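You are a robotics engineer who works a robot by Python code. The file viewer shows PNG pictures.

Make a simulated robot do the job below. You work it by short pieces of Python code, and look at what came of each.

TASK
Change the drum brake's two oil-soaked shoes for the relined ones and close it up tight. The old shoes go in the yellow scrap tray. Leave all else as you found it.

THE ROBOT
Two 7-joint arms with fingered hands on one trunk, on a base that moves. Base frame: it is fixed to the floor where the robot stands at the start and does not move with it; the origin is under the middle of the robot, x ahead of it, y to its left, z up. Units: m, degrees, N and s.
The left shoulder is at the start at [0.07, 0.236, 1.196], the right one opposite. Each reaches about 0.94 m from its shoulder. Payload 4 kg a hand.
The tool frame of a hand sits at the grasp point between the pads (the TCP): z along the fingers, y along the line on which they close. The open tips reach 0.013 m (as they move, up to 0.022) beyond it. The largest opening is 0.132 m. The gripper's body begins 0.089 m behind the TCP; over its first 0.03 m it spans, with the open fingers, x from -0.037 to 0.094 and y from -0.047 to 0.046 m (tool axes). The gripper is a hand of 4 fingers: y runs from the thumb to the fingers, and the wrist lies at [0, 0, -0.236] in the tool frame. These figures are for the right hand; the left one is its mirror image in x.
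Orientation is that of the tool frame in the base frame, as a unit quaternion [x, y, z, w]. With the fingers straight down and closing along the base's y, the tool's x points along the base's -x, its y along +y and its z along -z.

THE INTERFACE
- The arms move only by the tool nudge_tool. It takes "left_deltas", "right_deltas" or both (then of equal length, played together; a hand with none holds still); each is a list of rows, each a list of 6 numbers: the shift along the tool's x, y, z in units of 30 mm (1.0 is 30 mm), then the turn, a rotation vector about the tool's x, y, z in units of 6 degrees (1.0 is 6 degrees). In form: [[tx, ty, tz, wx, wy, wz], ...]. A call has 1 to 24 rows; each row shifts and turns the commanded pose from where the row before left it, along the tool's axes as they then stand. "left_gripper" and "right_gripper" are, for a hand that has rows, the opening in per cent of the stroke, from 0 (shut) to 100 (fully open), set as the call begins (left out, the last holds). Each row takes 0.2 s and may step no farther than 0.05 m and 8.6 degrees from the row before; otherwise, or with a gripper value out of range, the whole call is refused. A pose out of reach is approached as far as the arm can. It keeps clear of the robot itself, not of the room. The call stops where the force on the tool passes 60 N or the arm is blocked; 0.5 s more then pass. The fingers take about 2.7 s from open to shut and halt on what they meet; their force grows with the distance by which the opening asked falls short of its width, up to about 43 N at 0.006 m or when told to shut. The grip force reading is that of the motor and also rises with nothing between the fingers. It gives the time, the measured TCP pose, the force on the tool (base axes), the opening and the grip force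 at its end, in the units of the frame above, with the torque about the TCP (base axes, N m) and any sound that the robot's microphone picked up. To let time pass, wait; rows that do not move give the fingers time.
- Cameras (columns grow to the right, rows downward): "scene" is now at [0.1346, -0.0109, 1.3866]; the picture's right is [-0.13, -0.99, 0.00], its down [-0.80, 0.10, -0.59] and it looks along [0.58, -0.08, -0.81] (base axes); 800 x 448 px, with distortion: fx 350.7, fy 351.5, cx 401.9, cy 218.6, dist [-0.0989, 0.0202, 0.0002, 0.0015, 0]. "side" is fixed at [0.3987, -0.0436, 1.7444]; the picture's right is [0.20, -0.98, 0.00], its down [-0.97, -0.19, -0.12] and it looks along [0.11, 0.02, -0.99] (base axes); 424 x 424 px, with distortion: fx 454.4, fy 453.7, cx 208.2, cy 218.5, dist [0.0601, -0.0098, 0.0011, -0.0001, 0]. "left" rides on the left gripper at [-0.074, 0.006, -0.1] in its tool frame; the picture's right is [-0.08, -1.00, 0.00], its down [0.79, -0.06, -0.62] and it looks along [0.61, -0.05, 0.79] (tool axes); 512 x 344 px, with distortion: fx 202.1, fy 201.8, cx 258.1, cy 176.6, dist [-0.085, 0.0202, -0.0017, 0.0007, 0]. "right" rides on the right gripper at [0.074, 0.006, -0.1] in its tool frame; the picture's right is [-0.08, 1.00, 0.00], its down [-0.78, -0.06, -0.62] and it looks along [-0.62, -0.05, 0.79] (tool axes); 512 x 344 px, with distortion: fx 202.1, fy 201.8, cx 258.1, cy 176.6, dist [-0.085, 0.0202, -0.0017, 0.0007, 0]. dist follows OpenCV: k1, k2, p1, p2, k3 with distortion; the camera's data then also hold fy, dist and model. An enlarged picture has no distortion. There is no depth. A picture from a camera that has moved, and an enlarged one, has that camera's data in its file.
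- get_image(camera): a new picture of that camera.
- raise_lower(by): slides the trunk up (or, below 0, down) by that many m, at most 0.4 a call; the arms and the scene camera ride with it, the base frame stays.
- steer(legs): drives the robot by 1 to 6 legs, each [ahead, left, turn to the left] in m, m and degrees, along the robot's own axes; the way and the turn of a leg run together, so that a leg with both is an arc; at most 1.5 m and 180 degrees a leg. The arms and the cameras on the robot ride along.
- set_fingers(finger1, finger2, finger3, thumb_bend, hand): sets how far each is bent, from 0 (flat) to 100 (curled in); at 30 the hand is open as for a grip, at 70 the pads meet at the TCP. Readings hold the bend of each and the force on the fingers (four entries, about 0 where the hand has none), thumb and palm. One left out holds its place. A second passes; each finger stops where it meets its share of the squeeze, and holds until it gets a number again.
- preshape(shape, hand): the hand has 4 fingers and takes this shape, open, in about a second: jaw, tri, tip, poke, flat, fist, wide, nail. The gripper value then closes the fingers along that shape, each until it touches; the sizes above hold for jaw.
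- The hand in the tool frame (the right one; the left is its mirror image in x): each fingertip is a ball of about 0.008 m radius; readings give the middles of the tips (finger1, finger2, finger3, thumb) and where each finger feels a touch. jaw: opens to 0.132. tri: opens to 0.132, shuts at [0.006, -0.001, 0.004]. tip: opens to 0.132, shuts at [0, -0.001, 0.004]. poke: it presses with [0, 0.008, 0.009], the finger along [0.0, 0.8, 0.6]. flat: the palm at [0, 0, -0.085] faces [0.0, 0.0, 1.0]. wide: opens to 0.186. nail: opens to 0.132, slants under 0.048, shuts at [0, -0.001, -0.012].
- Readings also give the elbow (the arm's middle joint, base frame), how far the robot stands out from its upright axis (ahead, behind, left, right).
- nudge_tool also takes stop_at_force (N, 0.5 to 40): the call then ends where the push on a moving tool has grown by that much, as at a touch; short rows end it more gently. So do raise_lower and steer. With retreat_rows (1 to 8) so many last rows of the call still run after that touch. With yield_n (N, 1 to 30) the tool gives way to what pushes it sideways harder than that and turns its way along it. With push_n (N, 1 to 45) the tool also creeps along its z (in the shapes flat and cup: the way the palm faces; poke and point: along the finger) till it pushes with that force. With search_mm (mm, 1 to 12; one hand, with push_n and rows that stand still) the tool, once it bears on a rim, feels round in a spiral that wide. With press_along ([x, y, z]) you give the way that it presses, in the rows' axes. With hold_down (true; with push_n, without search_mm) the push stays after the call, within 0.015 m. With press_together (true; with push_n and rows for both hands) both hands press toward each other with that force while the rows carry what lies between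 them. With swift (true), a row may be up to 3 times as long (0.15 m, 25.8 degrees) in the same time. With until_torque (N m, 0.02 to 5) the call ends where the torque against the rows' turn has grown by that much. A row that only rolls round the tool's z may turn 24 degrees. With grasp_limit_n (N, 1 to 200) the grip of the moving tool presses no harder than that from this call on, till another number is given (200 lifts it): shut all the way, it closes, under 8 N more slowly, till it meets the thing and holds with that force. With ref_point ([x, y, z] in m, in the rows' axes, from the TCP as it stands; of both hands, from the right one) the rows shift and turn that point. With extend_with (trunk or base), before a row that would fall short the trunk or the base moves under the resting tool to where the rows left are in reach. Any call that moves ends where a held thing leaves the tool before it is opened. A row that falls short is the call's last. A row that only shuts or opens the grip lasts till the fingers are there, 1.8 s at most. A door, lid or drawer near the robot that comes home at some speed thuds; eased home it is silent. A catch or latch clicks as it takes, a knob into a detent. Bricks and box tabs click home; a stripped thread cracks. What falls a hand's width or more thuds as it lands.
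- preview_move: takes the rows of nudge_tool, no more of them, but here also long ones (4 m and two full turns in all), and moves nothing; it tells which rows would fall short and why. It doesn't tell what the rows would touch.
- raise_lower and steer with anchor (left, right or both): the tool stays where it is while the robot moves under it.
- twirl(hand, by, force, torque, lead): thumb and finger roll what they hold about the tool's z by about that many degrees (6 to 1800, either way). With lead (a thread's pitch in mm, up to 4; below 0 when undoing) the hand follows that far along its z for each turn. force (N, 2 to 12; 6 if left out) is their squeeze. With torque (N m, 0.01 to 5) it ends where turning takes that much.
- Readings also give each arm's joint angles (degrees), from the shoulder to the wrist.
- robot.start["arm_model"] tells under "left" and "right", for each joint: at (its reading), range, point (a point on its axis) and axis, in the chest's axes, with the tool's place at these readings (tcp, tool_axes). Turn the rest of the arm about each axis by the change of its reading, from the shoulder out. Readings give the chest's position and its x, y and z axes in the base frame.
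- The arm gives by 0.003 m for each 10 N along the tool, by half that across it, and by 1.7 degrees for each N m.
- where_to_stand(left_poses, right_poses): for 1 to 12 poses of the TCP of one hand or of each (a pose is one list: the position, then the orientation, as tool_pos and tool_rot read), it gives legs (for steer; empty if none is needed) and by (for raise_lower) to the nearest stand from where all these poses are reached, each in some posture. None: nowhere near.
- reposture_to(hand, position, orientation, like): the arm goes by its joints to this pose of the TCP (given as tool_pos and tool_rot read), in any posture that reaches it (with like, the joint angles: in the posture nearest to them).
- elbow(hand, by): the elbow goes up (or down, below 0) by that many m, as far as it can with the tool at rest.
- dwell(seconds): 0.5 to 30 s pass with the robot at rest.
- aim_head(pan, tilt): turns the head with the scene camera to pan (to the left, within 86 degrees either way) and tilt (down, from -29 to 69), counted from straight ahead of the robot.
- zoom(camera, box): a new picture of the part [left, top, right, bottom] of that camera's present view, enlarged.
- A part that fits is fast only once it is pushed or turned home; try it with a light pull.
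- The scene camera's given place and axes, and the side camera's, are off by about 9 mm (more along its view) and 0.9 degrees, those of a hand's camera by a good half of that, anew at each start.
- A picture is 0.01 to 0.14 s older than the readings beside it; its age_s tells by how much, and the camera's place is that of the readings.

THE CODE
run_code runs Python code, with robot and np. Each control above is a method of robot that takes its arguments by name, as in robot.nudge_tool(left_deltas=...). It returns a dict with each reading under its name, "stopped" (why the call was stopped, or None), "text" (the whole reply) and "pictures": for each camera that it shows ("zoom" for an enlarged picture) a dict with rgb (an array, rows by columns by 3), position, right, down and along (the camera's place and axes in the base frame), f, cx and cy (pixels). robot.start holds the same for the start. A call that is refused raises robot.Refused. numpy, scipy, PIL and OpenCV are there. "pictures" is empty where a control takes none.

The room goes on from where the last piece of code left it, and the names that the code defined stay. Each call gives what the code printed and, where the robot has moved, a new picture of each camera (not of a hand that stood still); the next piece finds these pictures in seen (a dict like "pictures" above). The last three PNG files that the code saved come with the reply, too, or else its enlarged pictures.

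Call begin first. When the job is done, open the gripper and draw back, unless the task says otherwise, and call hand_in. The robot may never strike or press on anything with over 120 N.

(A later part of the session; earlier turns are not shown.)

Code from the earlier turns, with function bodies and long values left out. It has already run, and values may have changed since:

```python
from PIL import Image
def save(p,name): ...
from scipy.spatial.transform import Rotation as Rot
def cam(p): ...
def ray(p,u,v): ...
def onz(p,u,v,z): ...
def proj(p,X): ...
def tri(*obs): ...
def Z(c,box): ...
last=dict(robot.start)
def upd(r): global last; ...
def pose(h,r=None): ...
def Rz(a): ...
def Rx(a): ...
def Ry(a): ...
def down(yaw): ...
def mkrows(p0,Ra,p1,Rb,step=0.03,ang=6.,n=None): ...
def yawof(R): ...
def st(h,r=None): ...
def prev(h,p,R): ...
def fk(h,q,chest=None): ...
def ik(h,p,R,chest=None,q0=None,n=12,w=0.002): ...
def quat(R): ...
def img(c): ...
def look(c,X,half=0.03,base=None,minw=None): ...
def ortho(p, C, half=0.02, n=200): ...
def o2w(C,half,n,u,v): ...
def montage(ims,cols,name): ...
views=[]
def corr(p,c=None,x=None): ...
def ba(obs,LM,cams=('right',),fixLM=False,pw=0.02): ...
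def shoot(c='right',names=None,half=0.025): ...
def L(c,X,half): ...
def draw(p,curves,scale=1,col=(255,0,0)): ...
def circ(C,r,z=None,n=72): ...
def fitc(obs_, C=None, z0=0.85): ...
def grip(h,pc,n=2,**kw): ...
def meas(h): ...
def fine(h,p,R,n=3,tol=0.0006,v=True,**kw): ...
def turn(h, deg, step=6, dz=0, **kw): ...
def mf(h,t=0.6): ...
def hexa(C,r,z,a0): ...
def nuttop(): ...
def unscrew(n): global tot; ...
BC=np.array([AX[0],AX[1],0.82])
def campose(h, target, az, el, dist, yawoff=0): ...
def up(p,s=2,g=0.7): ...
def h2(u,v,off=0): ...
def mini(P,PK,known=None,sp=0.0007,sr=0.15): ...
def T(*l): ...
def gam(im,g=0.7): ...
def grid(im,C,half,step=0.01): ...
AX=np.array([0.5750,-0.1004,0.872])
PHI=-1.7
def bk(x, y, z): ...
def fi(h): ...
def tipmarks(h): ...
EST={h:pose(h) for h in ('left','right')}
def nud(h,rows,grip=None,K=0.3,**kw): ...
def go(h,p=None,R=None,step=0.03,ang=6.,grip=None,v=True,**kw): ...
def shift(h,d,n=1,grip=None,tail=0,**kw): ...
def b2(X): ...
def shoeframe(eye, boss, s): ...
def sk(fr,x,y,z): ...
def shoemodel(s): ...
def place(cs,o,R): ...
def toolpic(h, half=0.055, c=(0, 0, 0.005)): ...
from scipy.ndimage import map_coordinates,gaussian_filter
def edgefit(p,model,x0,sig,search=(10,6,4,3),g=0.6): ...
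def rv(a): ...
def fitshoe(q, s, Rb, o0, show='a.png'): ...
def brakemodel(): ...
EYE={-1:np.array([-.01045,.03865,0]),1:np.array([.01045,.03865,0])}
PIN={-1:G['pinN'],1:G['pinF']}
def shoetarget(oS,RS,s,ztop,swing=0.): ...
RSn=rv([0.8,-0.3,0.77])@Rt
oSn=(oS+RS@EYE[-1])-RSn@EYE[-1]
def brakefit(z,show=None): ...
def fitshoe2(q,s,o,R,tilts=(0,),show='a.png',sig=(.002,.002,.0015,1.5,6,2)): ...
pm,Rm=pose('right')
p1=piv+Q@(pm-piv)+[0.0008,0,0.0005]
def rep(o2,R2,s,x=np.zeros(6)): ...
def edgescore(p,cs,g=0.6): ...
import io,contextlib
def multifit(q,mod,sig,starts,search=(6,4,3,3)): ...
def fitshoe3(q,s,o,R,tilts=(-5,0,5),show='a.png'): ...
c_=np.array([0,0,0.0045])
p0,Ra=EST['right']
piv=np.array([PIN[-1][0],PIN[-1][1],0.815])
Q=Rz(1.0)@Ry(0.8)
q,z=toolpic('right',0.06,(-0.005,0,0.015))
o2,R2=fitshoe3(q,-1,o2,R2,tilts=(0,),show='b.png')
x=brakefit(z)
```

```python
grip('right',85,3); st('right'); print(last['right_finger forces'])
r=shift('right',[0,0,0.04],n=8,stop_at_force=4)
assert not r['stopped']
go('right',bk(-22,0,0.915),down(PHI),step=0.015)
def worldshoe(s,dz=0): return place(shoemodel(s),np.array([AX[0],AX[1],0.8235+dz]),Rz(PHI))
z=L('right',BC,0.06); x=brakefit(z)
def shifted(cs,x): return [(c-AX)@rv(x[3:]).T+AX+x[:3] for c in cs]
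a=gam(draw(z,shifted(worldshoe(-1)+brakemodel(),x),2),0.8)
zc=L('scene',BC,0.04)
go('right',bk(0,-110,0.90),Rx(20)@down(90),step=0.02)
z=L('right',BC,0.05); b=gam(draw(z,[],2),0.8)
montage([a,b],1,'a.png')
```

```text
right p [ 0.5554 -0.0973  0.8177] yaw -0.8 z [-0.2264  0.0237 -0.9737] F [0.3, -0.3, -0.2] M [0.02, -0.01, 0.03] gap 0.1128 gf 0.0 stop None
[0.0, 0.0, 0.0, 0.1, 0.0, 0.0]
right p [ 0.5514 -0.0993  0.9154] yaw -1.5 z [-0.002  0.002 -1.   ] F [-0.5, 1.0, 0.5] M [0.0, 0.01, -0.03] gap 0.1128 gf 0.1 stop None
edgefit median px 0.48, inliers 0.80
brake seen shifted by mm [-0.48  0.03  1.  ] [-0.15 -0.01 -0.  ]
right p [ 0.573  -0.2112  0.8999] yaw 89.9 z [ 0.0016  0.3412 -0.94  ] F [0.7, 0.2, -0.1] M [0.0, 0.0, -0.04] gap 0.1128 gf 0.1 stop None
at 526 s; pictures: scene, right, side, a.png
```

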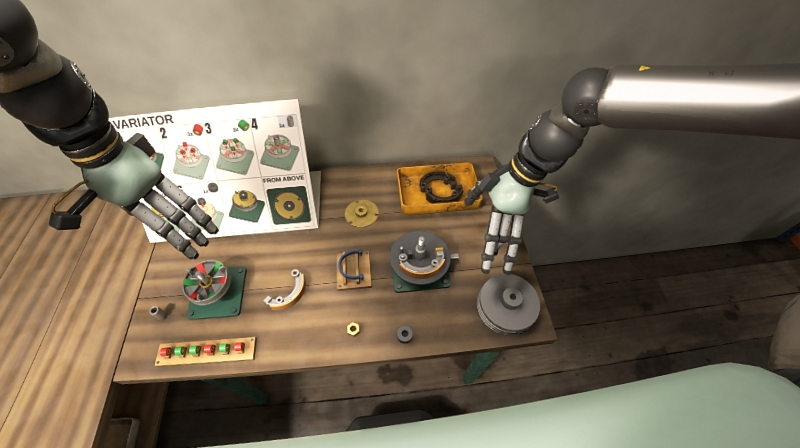

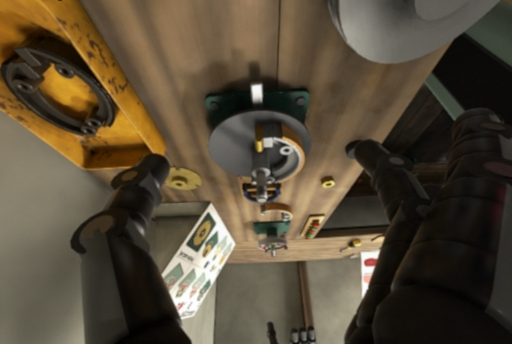

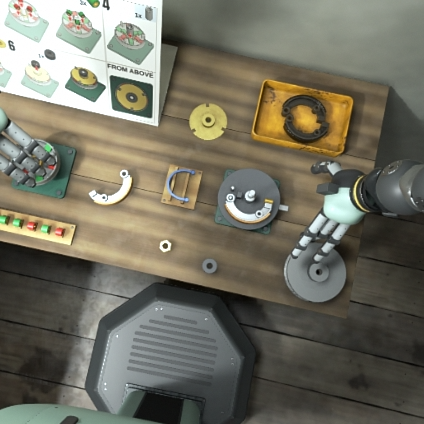

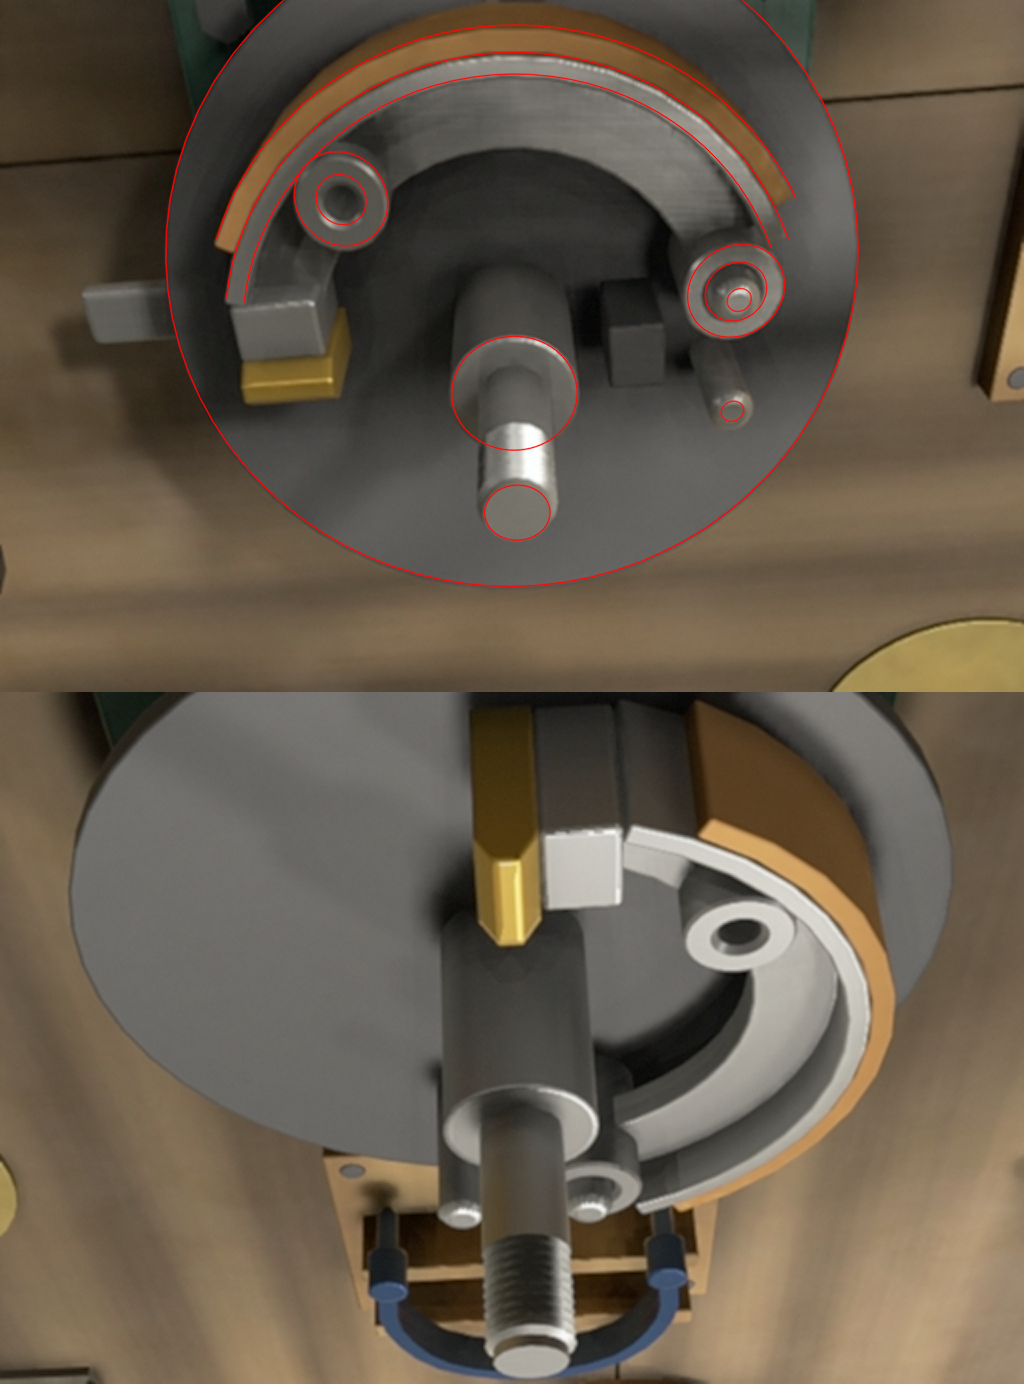

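```python
go('right',[0.60,-0.34,0.98],down(70))
zs=L('side',[0.53,0.21,0.77],0.14)
im=grid(ortho(zs,[0.53,0.21,0.781],0.13,780),None,0.13,0.05); Image.fromarray(im).save('a.png')
EST['left']=pose('left')
upd(robot.preshape(shape='tip',hand='left')); grip('left',88,2)
go('left',[0.54,0.20,0.98],down(45)); go('left',[0.54,0.19,0.88],down(45),step=0.02); print(last['left_joint angles'])
z=L('left',[0.54,0.19,0.78],0.06); ZL=z
Image.fromarray(grid(ortho(z,[0.55,0.19,0.7812],0.07,700),None,0.07,0.01)).save('b.png')
```

```text
right p [ 0.5982 -0.3382  0.9784] yaw 69.6 z [-0.0001  0.0072 -1.    ] F [-0.6, 0.3, 0.4] M [0.01, -0.03, -0.01] gap 0.1128 gf 0.0 stop None
left p [0.5392 0.1972 0.9797] yaw 45.1 z [-0.0008  0.0018 -1.    ] F [-0.7, 0.4, 0.2] M [0.01, -0.02, 0.03] gap 0.1152 gf 0.1 stop None
left p [0.5383 0.1893 0.8783] yaw 45.2 z [ 0.  0. -1.] F [0.4, -0.1, 0.2] M [-0.03, 0.0, -0.01] gap 0.1152 gf 0.0 stop None
[105.8, 33.4, -127.4, 114.6, -58.8, 0.6, -57.8]
at 536 s; pictures: scene, right, left, side, a.png, b.png
```

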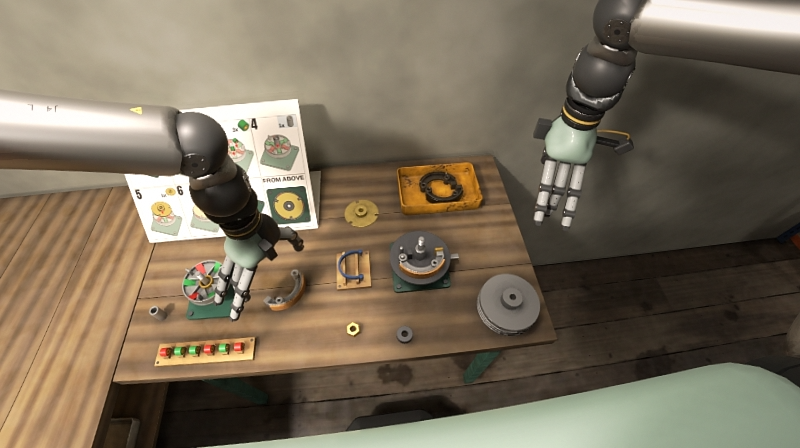

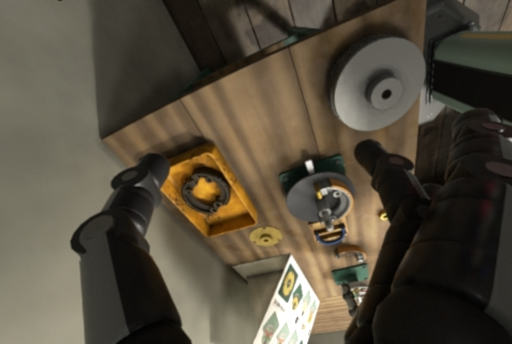

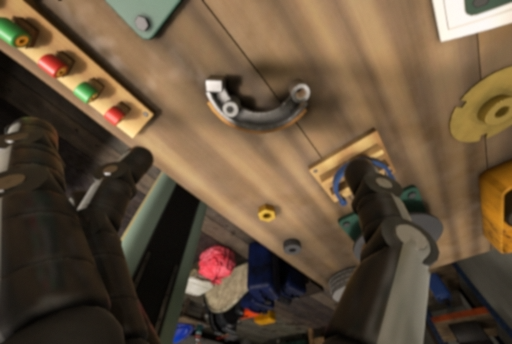

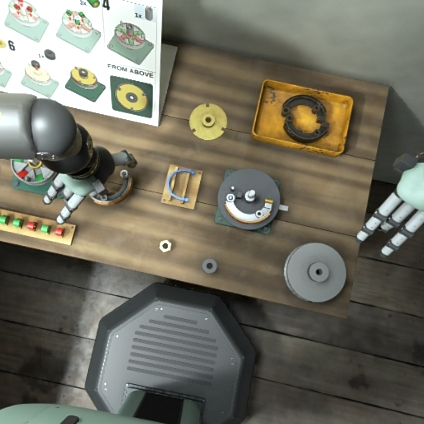

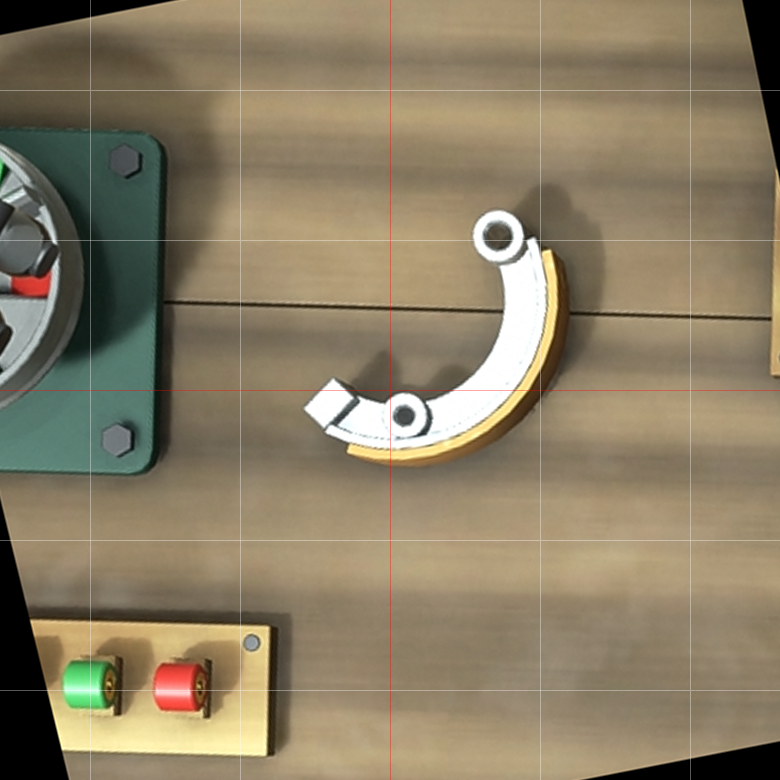

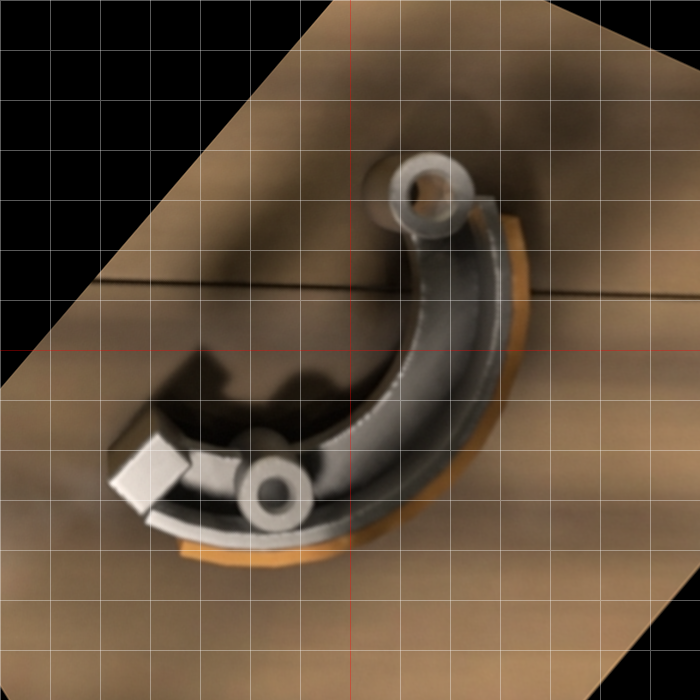

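```python
FL=shoeframe(o2w([0.55,0.19,0.7812],0.07,700,431,195),o2w([0.55,0.19,0.7812],0.07,700,275,494),1)
RG=down(FL[1]+180)
go('left',sk(FL,21.0,-2.5,0.82),RG,step=0.012)
z=L('left',sk(FL,21,0,0.78),0.055)
a=gam(draw(z,place(shoemodel(1),sk(FL,0,0,0.7812),Rz(FL[1])),2),0.8)
r=go('left',sk(FL,21.0,-2.5,0.7768),RG,step=0.004,stop_at_force=3); print(last['left_finger forces'])
z=L('left',sk(FL,21,0,0.78),0.06)
b=gam(draw(z,place(shoemodel(1),sk(FL,0,0,0.7812),Rz(FL[1]))+tipmarks('left'),2),0.8)
montage([a,b],1,'a.png')
```

```text
len 0.06744983320957887 0.06762192691723595 angle -134.88914531077603
left p [0.5443 0.1946 0.8206] yaw 44.7 z [-0.0026  0.0011 -1.    ] F [0.6, 0.4, 0.2] M [-0.05, 0.0, -0.01] gap 0.1152 gf 0.1 stop None
left p [0.545  0.1941 0.7761] yaw 44.7 z [-0.0026  0.0011 -1.    ] F [0.5, 0.4, -0.2] M [-0.03, 0.0, 0.02] gap 0.1152 gf 0.0 stop None
[0.0, 0.0, 0.0, 0.1, 0.0, 0.1]
at 540 s; pictures: scene, left, side, a.png
```

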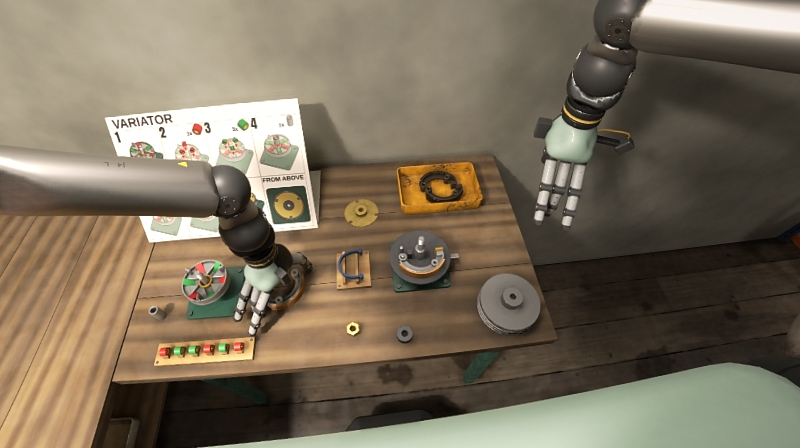

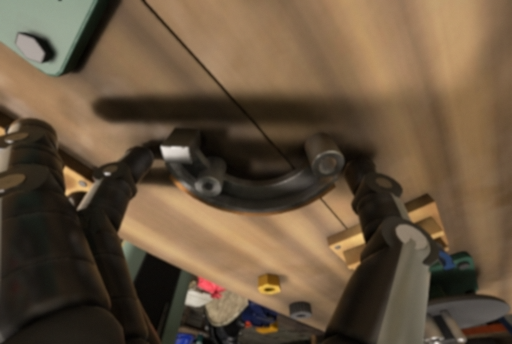

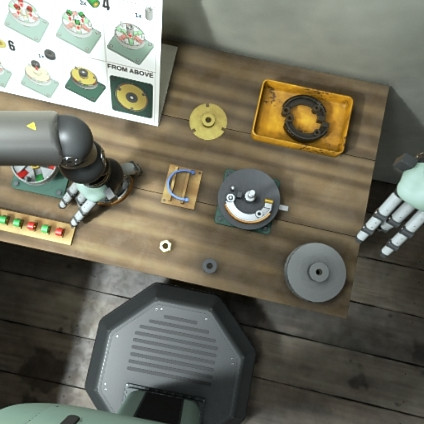

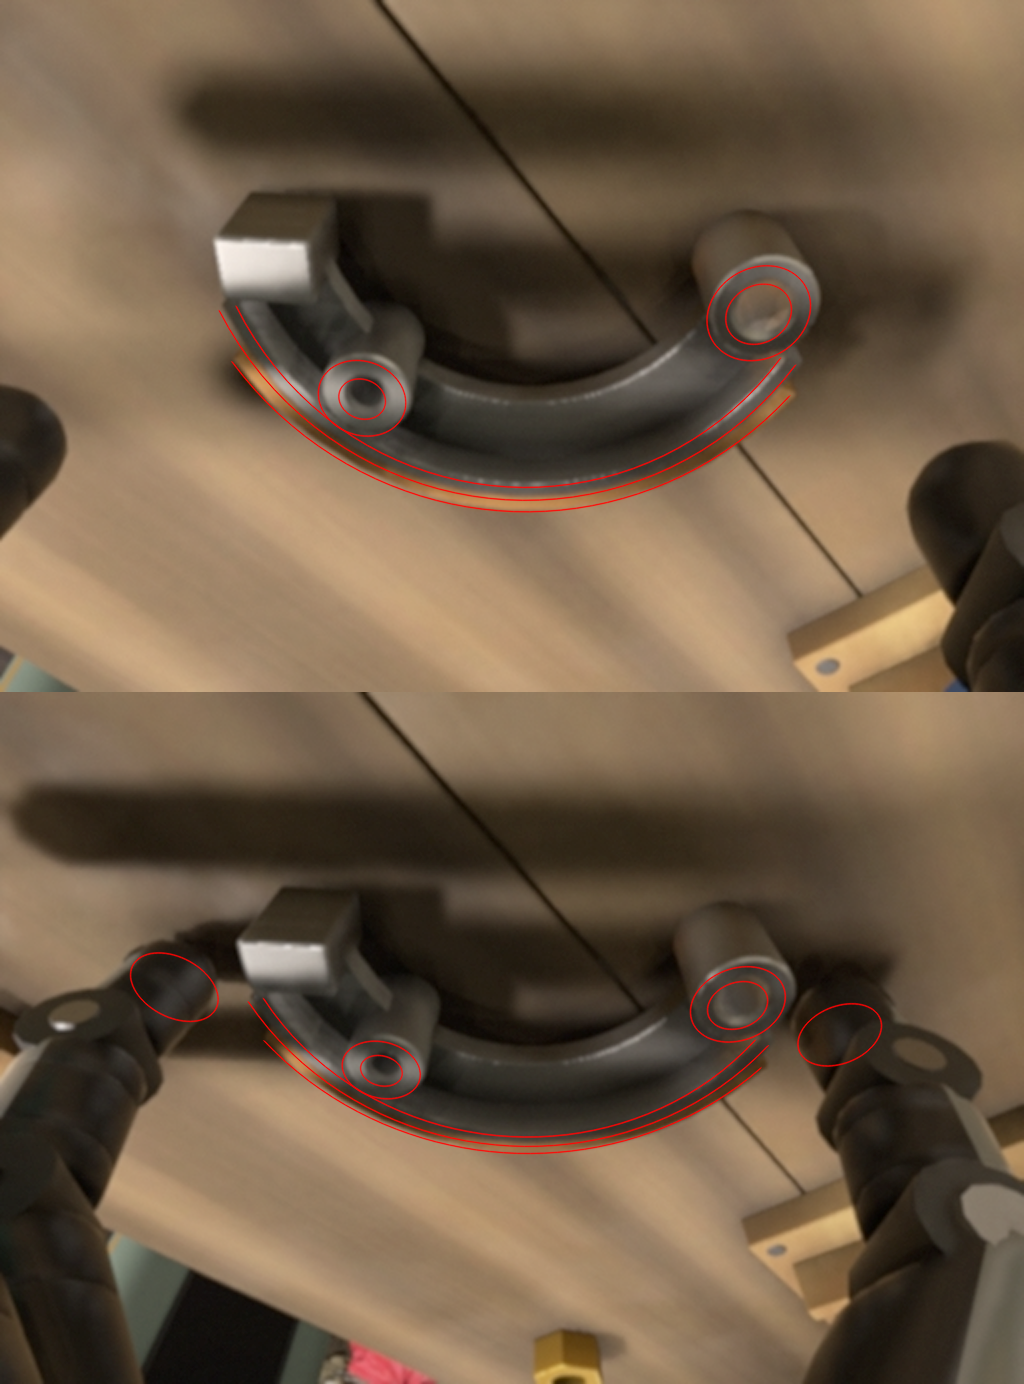

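```python
grip('left',58,3,grasp_limit_n=28); meas('left'); meas('left'); st('left'); fi('left'); print(mf('left'),last['left_fingertips'])
assert last['left_grip_force']>15
pg,Rg=pose('left')
r=shift('left',[0,0,0.04],n=10,stop_at_force=5); st('left'); fi('left')
assert not r['stopped']
shift('left',[0,0,0.10],n=8)
oL=Rg.T@(sk(FL,0,0,0.7812)-pg); RL=Rg.T@Rz(FL[1]); print(oL,RL[:,2])
q,z=toolpic('left')
def fitshoe3(q,s,o,R,tilts=(-5,0,5),show='a.png',sig=(.002,.002,.0015,1.5,5,2)):
    c=np.array([0,0,0.0045])
    def mdl():
        m=shoemodel(s)
        return m
    mod=lambda x: place(mdl(),c+x[:3]+rv(x[3:])@(o-c),rv(x[3:])@R)
    x=multifit(q,mod,list(sig),[np.array([0,dy,0,0,t,0]) for t in tilts for dy in(-.001,.001)])
    if show: Image.fromarray(gam(draw(q,mod(x),2),0.8)).save(show)
    oo,RR=c+x[:3]+rv(x[3:])@(o-c),rv(x[3:])@R
    print('eye in tool',((oo+RR@EYE[s])*1000).round(1),'normal in tool',RR[:,2])
    return oo,RR
oL2,RL2=fitshoe3(q,1,oL,RL,tilts=(-2,0,2),sig=(.002,.002,.001,1,2,2))
print(prev('left',bk(21,-3,0.82),down(178))[:100])
```

```text
left p [0.5449 0.1939 0.7763] yaw 44.7 z [-0.0026  0.0011 -1.    ] F [-0.1, -0.1, -0.9] M [-0.01, 0.0, 0.01] gap 0.0908 gf 28.2 stop None
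  tips [[0.0002, 0.0487, 0.0047], [-0.0001, -0.0559, 0.0042]] ff [0.1, 29.5, 0.0, 0.1, 29.2, 0.1] touch [[0.0, 0.0457, 0.005], [0.0001, -0.0506, 0.0041]]
[-0.17  0.25 -0.51] [[-0.0224, 0.0802, 0.0029], [0.0002, 0.0487, 0.0047], [0.023, 0.0803, 0.0026], [-0.0001, -0.0559, 0.0042]]
left p [0.5434 0.1942 0.8173] yaw 44.7 z [-0.0026  0.0011 -1.    ] F [-0.1, 0.1, -0.7] M [0.01, 0.0, -0.02] gap 0.0908 gf 28.0 stop None
  tips [[0.0002, 0.0487, 0.0047], [-0.0001, -0.0559, 0.0042]] ff [0.0, 29.7, 0.1, 0.1, 29.4, 0.0] touch [[0.0001, 0.0448, 0.0043], [0.0001, -0.0502, 0.0042]]
[-0.0217 -0.001  -0.0049] [ 0.0011  0.0026 -1.    ]
scores [0.09, 0.089, 0.089, 0.066, 0.064, 0.063]
eye in tool [-15.2 -39.2  -9.3] normal in tool [-0.0101  0.0729 -0.9973]
every row is in reach
left fingertips at the last pose, as now bent (base frame): [[0.571, -0.183, 0
at 549 s; pictures: scene, left, side, a.png
```

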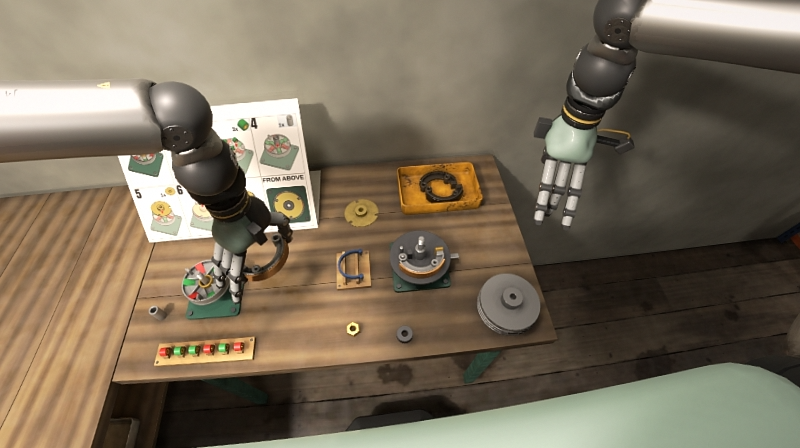

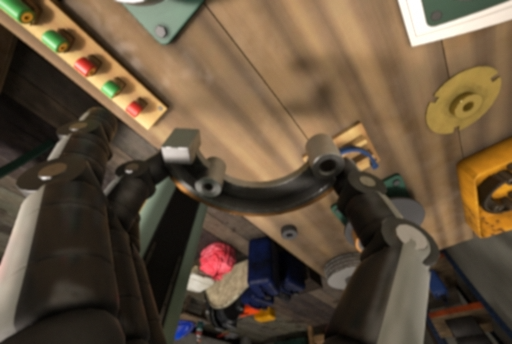

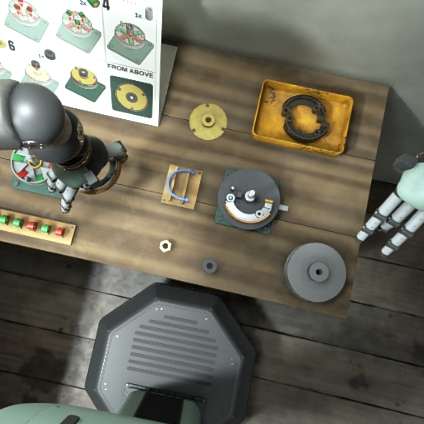

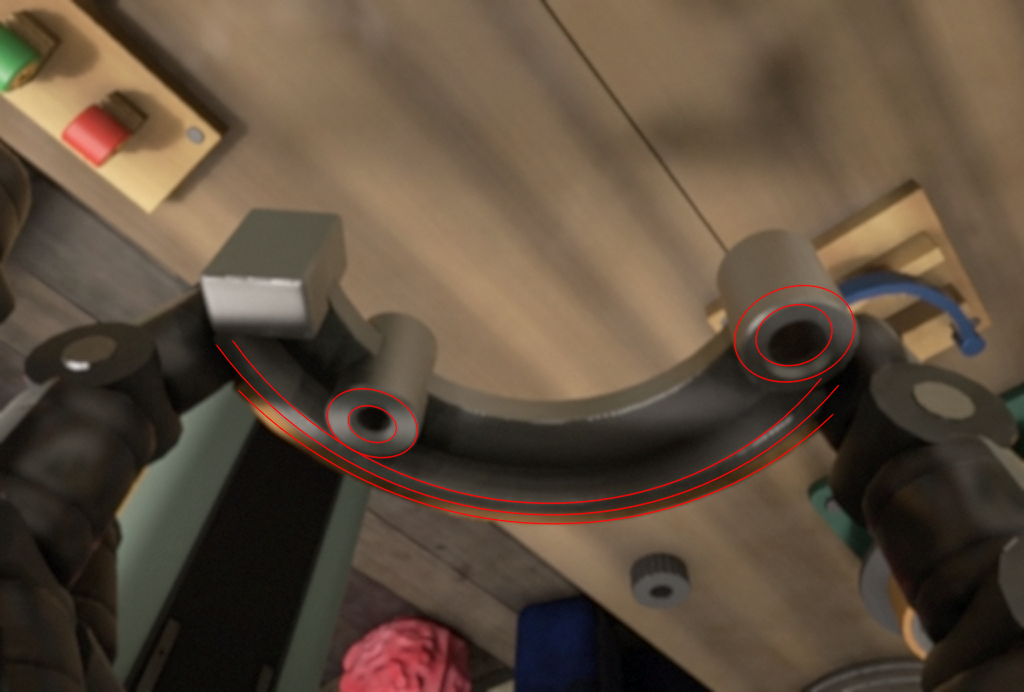

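```python
def shoeextra(s):
    e=EYE[s]; t=np.radians(np.linspace(95,265,20)) if s>0 else np.radians(np.linspace(-85,85,20))
    return [np.stack([e[0]+0.0082*np.cos(t),e[1]+0.0082*np.sin(t),np.full_like(t,-0.022)],1)]
def fitlevel(q,s,o,R,show='a.png',sig=(.002,.002,.001,.3,.3,2)):
    c=np.array([0,0,0.0045])
    mod=lambda x: place(shoemodel(s)[:4]+shoemodel(s)[:1]+shoemodel(s)[4:5]+shoeextra(s),c+x[:3]+rv(x[3:])@(o-c),rv(x[3:])@R)
    x=multifit(q,mod,list(sig),[np.array([dx,dy,0,0,0,0]) for dx in(-.0015,0,.0015) for dy in(-.001,.001)])
    if show: Image.fromarray(gam(draw(q,mod(x),2),0.8)).save(show)
    oo,RR=c+x[:3]+rv(x[3:])@(o-c),rv(x[3:])@R
    print('eye in tool',((oo+RR@EYE[s])*1000).round(1),'normal in tool',RR[:,2],'x',x)
    return oo,RR
oL2,RL2=fitlevel(q,1,oL,RL)
go('left',[0.56,0.08,0.93],down(110),step=0.02)
p,R=shoetarget(oL2,RL2,1,0.93,1.0); go('left',p,R,step=0.02); print(last['left_joint angles'])
p,R=shoetarget(oL2,RL2,1,0.862,1.0); go('left',p,R,step=0.008,stop_at_force=4)
q,z=toolpic('left',0.055,(-0.005,0,0.02)); x=brakefit(z)
Image.fromarray(gam(draw(z,shifted(brakemodel()+worldshoe(-1)[:4],x),2),0.8)).save('b.png')
```

```text
scores [0.108, 0.091, 0.081, 0.079, 0.063, 0.06]
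eye in tool [-11.8 -41.4  -7.8] normal in tool [ 0.0181  0.02   -0.9996] x [-0.0002 -0.0019 -0.0019  0.9994 -0.9714 -0.29  ]
left p [0.5599 0.0819 0.9292] yaw 110.0 z [-0.0007 -0.0044 -1.    ] F [-0.6, -0.3, -1.2] M [0.0, -0.01, 0.01] gap 0.0909 gf 27.6 stop None
left p [ 0.5983 -0.1047  0.9226] yaw 178.7 z [ 0.0158 -0.0202 -0.9997] F [-1.0, 0.6, -0.3] M [0.0, 0.0, -0.03] gap 0.0909 gf 27.6 stop None
[98.9, -9.5, -110.0, 72.6, -70.6, 13.6, 82.0]
left p [ 0.5991 -0.1028  0.8563] yaw 178.6 z [ 0.0158 -0.0182 -0.9997] F [-0.6, -0.3, -1.1] M [0.03, 0.01, 0.03] gap 0.0909 gf 28.2 stop None
edgefit median px 0.33, inliers 0.83
brake seen shifted by mm [-1.38 -1.68  1.64] [-0.05 -0.04  0.  ]
at 559 s; pictures: scene, left, side, a.png, b.png
```

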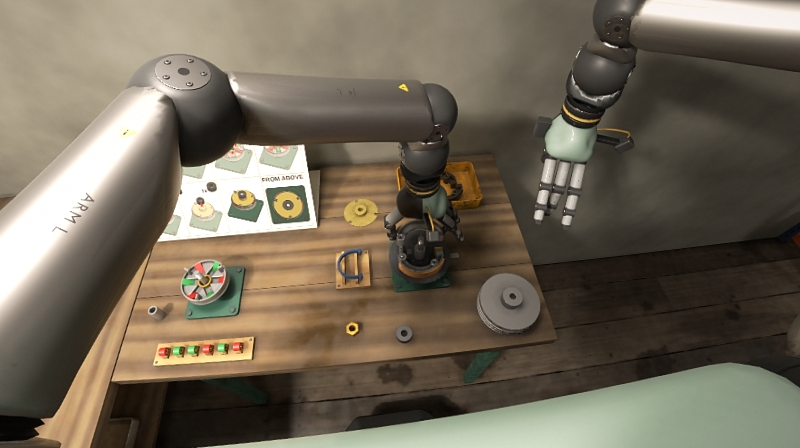

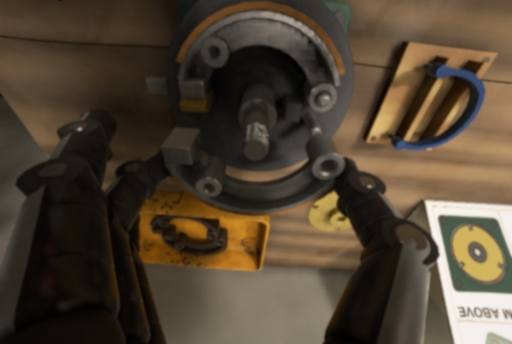

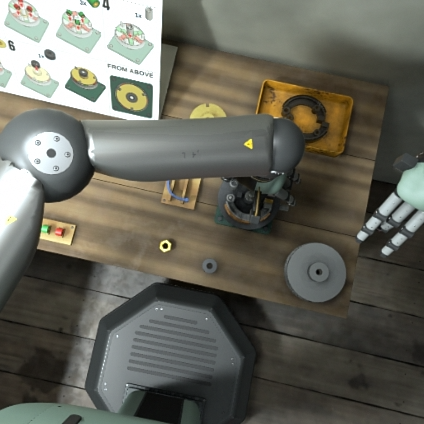

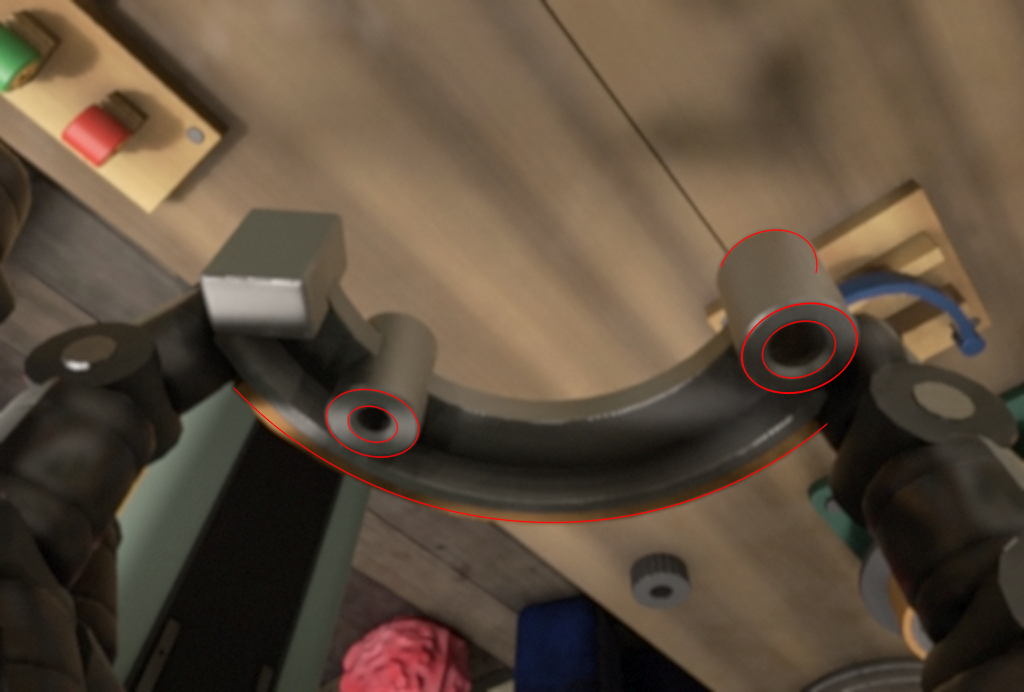

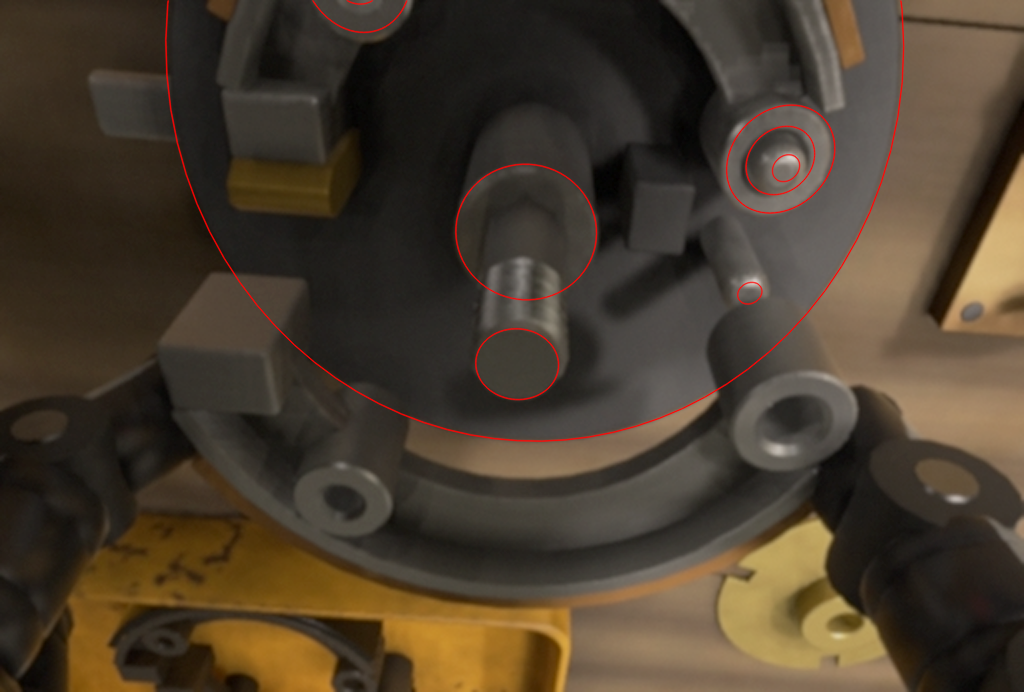

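```python
def rep(h,o2,R2,s,x=np.zeros(6)):
    pm,Rm=pose(h); e=pm+Rm@(o2+R2@EYE[s]); n=Rm@R2[:,2]; pin=AX+rv(x[3:])@(PIN[s]-AX)+x[:3]; Rw=Rm@R2
    n=rv(x[3:]).T@n
    ang=np.degrees(np.arctan2(-Rw[0,1],Rw[1,1]))-PHI
    print('eye top-pin',((e-pin)*1000).round(1),'bottom',((e-0.022*n-pin)*1000).round(1),'n',n,'angle %.1f'%ang)
    return e-0.022*n-pin,n,ang
oL3,RL3=fitlevel(q,1,oL2,rv([-0.7,0.7,0])@RL2,sig=(.002,.002,.002,.5,.5,2))
d,n,ang=rep('left',oL3,RL3,1,x)
```

```text
scores [0.107, 0.106, 0.06, 0.056, 0.055, 0.049]
eye in tool [-11.7 -38.8  -6.2] normal in tool [ 0.0137  0.0291 -0.9995] x [ 0.0001  0.0023  0.0023  1.2211 -0.4461 -0.2169]
eye top-pin [ 3.4  0.3 32.9] bottom [ 3.5  0.5 10.9] n [-0.002  -0.0121  0.9999] angle 1.3
at 559 s; pictures: a.png
```

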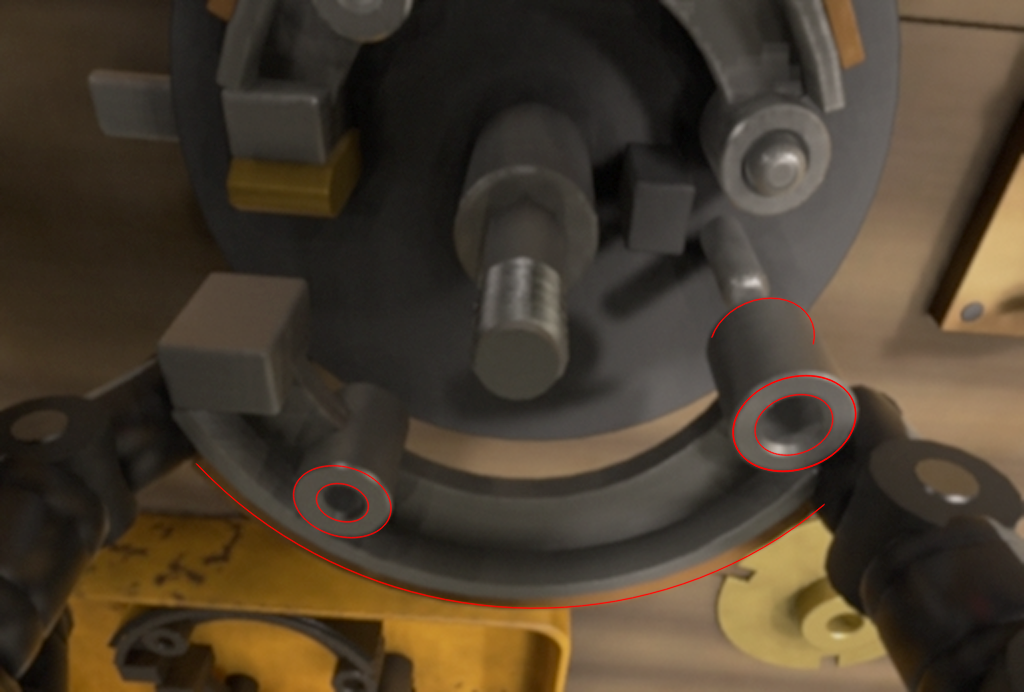

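```python
def fixpic(h,half=0.055,c=(-0.005,0,0.02)):
    q,z=toolpic(h,half,c); return q,z
shift('left',[-0.0032,-0.0003,-0.0075],n=4); st('left')
q,z=toolpic('left',0.055,(-0.005,0,0.02)); print(q['position']); x=brakefit(z)
oL3,RL3=fitlevel(q,1,oL3,RL3,sig=(.002,.002,.001,.3,.3,2))
d,n,ang=rep('left',oL3,RL3,1,x)
```

```text
left p [ 0.5956 -0.1054  0.8489] yaw 178.7 z [ 0.0158 -0.0182 -0.9997] F [0.1, 0.5, -1.1] M [0.0, 0.02, 0.01] gap 0.0909 gf 27.9 stop None
[-0.0693 -0.0021 -0.0924]
edgefit median px 0.55, inliers 0.74
brake seen shifted by mm [-0.48 -0.35  2.39] [-0.01 -0.89 -0.  ]
scores [0.06, 0.058, 0.057, 0.056, 0.054, 0.051]
eye in tool [-13.6 -39.1  -8.2] normal in tool [ 0.0151  0.0567 -0.9983] x [-0.0012 -0.0009 -0.0009  1.6024 -0.0337 -1.0131]
eye top-pin [-3.7 -3.5 26.3] bottom [-4.  -2.6  4.3] n [ 0.0134 -0.039   0.9991] angle 2.3
at 560 s; pictures: scene, left, side, a.png
```

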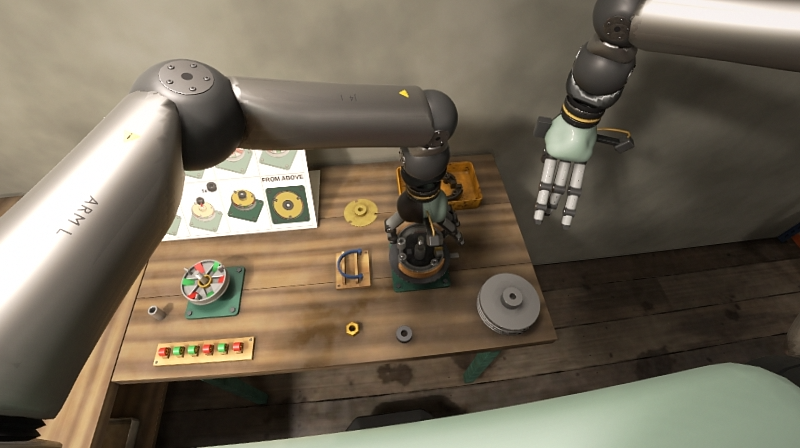

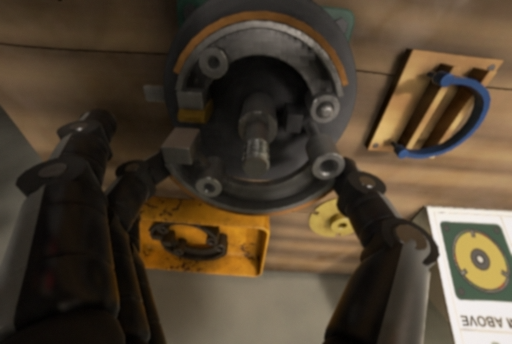

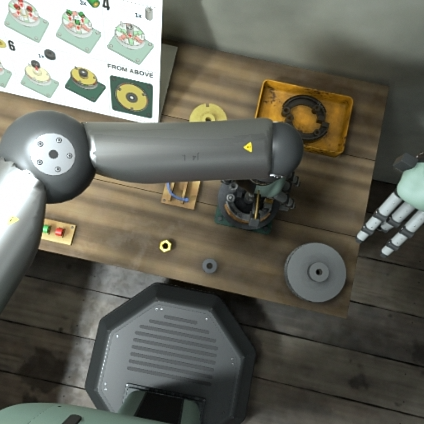

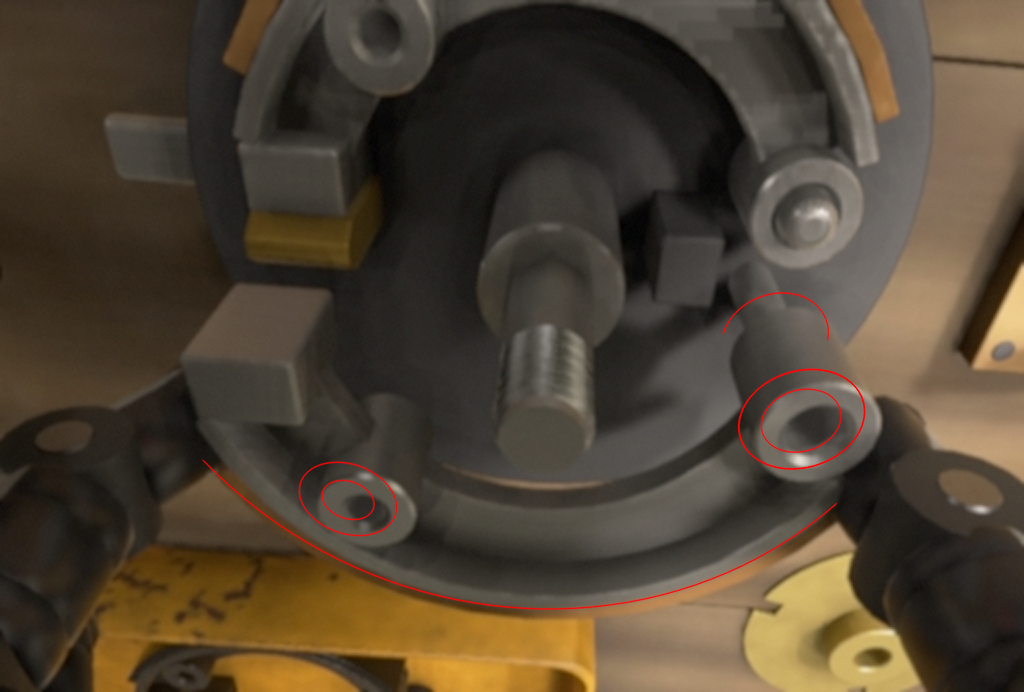

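```python
CT={}
for h in('left','right'):
    ps=[];Rs=[]
    for V in views:
        if V['cam']==h:
            p,R=V['pose'];o,Rc=cam(V['base']);ps.append(R.T@(o-p));Rs.append(Rc@R)
    print(h,np.mean(ps,0),np.std(ps,0))
    Rm_=Rot.from_matrix(np.array(Rs)).mean().as_matrix(); print(Rm_)
    nom={'position':np.array([0.074*(1 if h=='right' else -1),0.006,-0.1]),'right':Rm_[0],'down':Rm_[1],'along':Rm_[2]}
    CT[h]=corr(nom,h); print(CT[h]['position'])
def toolpic(h,half=0.055,c=(0,0,0.005)):
    meas(h); p,R=pose(h); z=L(h,p+R@np.array(c),half)
    q=dict(z); z=dict(z)
    q['position']=CT[h]['position']; z['position']=p+R@q['position']
    for k in('right','down','along'): q[k]=CT[h][k]; z[k]=R@q[k]
    return q,z
def brakefit(z,show=None,extra=[]):
    def mod(x): return shifted(brakemodel()[:3]+extra,x)
    x=multifit(z,mod,[.002,.002,.002,.2,.2,.1],[np.array([dx,dy,dz,0,0,0]) for dx in(-.0015,.0015) for dy in(-.0015,.0015) for dz in (0,0.0015)])
    print('brake seen shifted by mm',(x[:3]*1000).round(2),x[3:].round(2))
    if show: Image.fromarray(gam(draw(z,mod(x),2),0.8)).save(show)
    return x
def fitlevel(q,s,o,R,show='a.png',sig=(.002,.002,.001,.3,.3,2),d=(-.002,0,.002)):
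    c=np.array([0,0,0.0045])
    mod=lambda x: place(shoemodel(s)[:4]+shoemodel(s)[:1]+shoemodel(s)[4:5]+shoeextra(s),c+x[:3]+rv(x[3:])@(o-c),rv(x[3:])@R)
    x=multifit(q,mod,list(sig),[np.array([dx,dy,0,0,0,0]) for dx in d for dy in d])
    if show: Image.fromarray(gam(draw(q,mod(x),2),0.8)).save(show)
    oo,RR=c+x[:3]+rv(x[3:])@(o-c),rv(x[3:])@R
    print('eye in tool',((oo+RR@EYE[s])*1000).round(1),'normal in tool',RR[:,2],'x',x)
    return oo,RR
q,z=toolpic('left',0.055,(-0.005,0,0.02)); x=brakefit(z,'b.png',worldshoe(-1)[:4])
oL3,RL3=fitlevel(q,1,oL+[0,0,-0.0012],rv([0.8,0,0])@RL,sig=(.002,.002,.0015,.5,.5,2))
d,n,ang=rep('left',oL3,RL3,1,x)
```

```text
left [-0.0734  0.0055 -0.0995] [0.0008 0.0007 0.0011]
[[-0.0783 -0.9969 -0.0007]
 [ 0.7851 -0.0612 -0.6164]
 [ 0.6144 -0.0488  0.7875]]
[-0.0703 -0.     -0.0929]
right [ 0.074   0.0064 -0.0999] [0.001  0.0006 0.001 ]
[[-0.078   0.997   0.0008]
 [-0.7849 -0.0609 -0.6166]
 [-0.6147 -0.0488  0.7873]]
[ 0.0665  0.0042 -0.0956]
scores [0.079, 0.078, 0.074, 0.073, 0.046, 0.045, 0.043, 0.042]
brake seen shifted by mm [-0.64 -2.08  1.46] [ 0.05 -0.88  0.69]
scores [0.114, 0.112, 0.111, 0.111, 0.11, 0.109, 0.06, 0.058, 0.054]
eye in tool [-12.5 -40.3  -8.2] normal in tool [ 0.0058  0.0468 -0.9989] x [-0.0002 -0.0012 -0.0002  1.7391 -0.2361 -1.1247]
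eye top-pin [-2.  -0.6 27.3] bottom [-2.1 -0.   5.3] n [ 0.0039 -0.0279  0.9996] angle 1.9
at 561 s; pictures: scene, side, b.png, a.png
```

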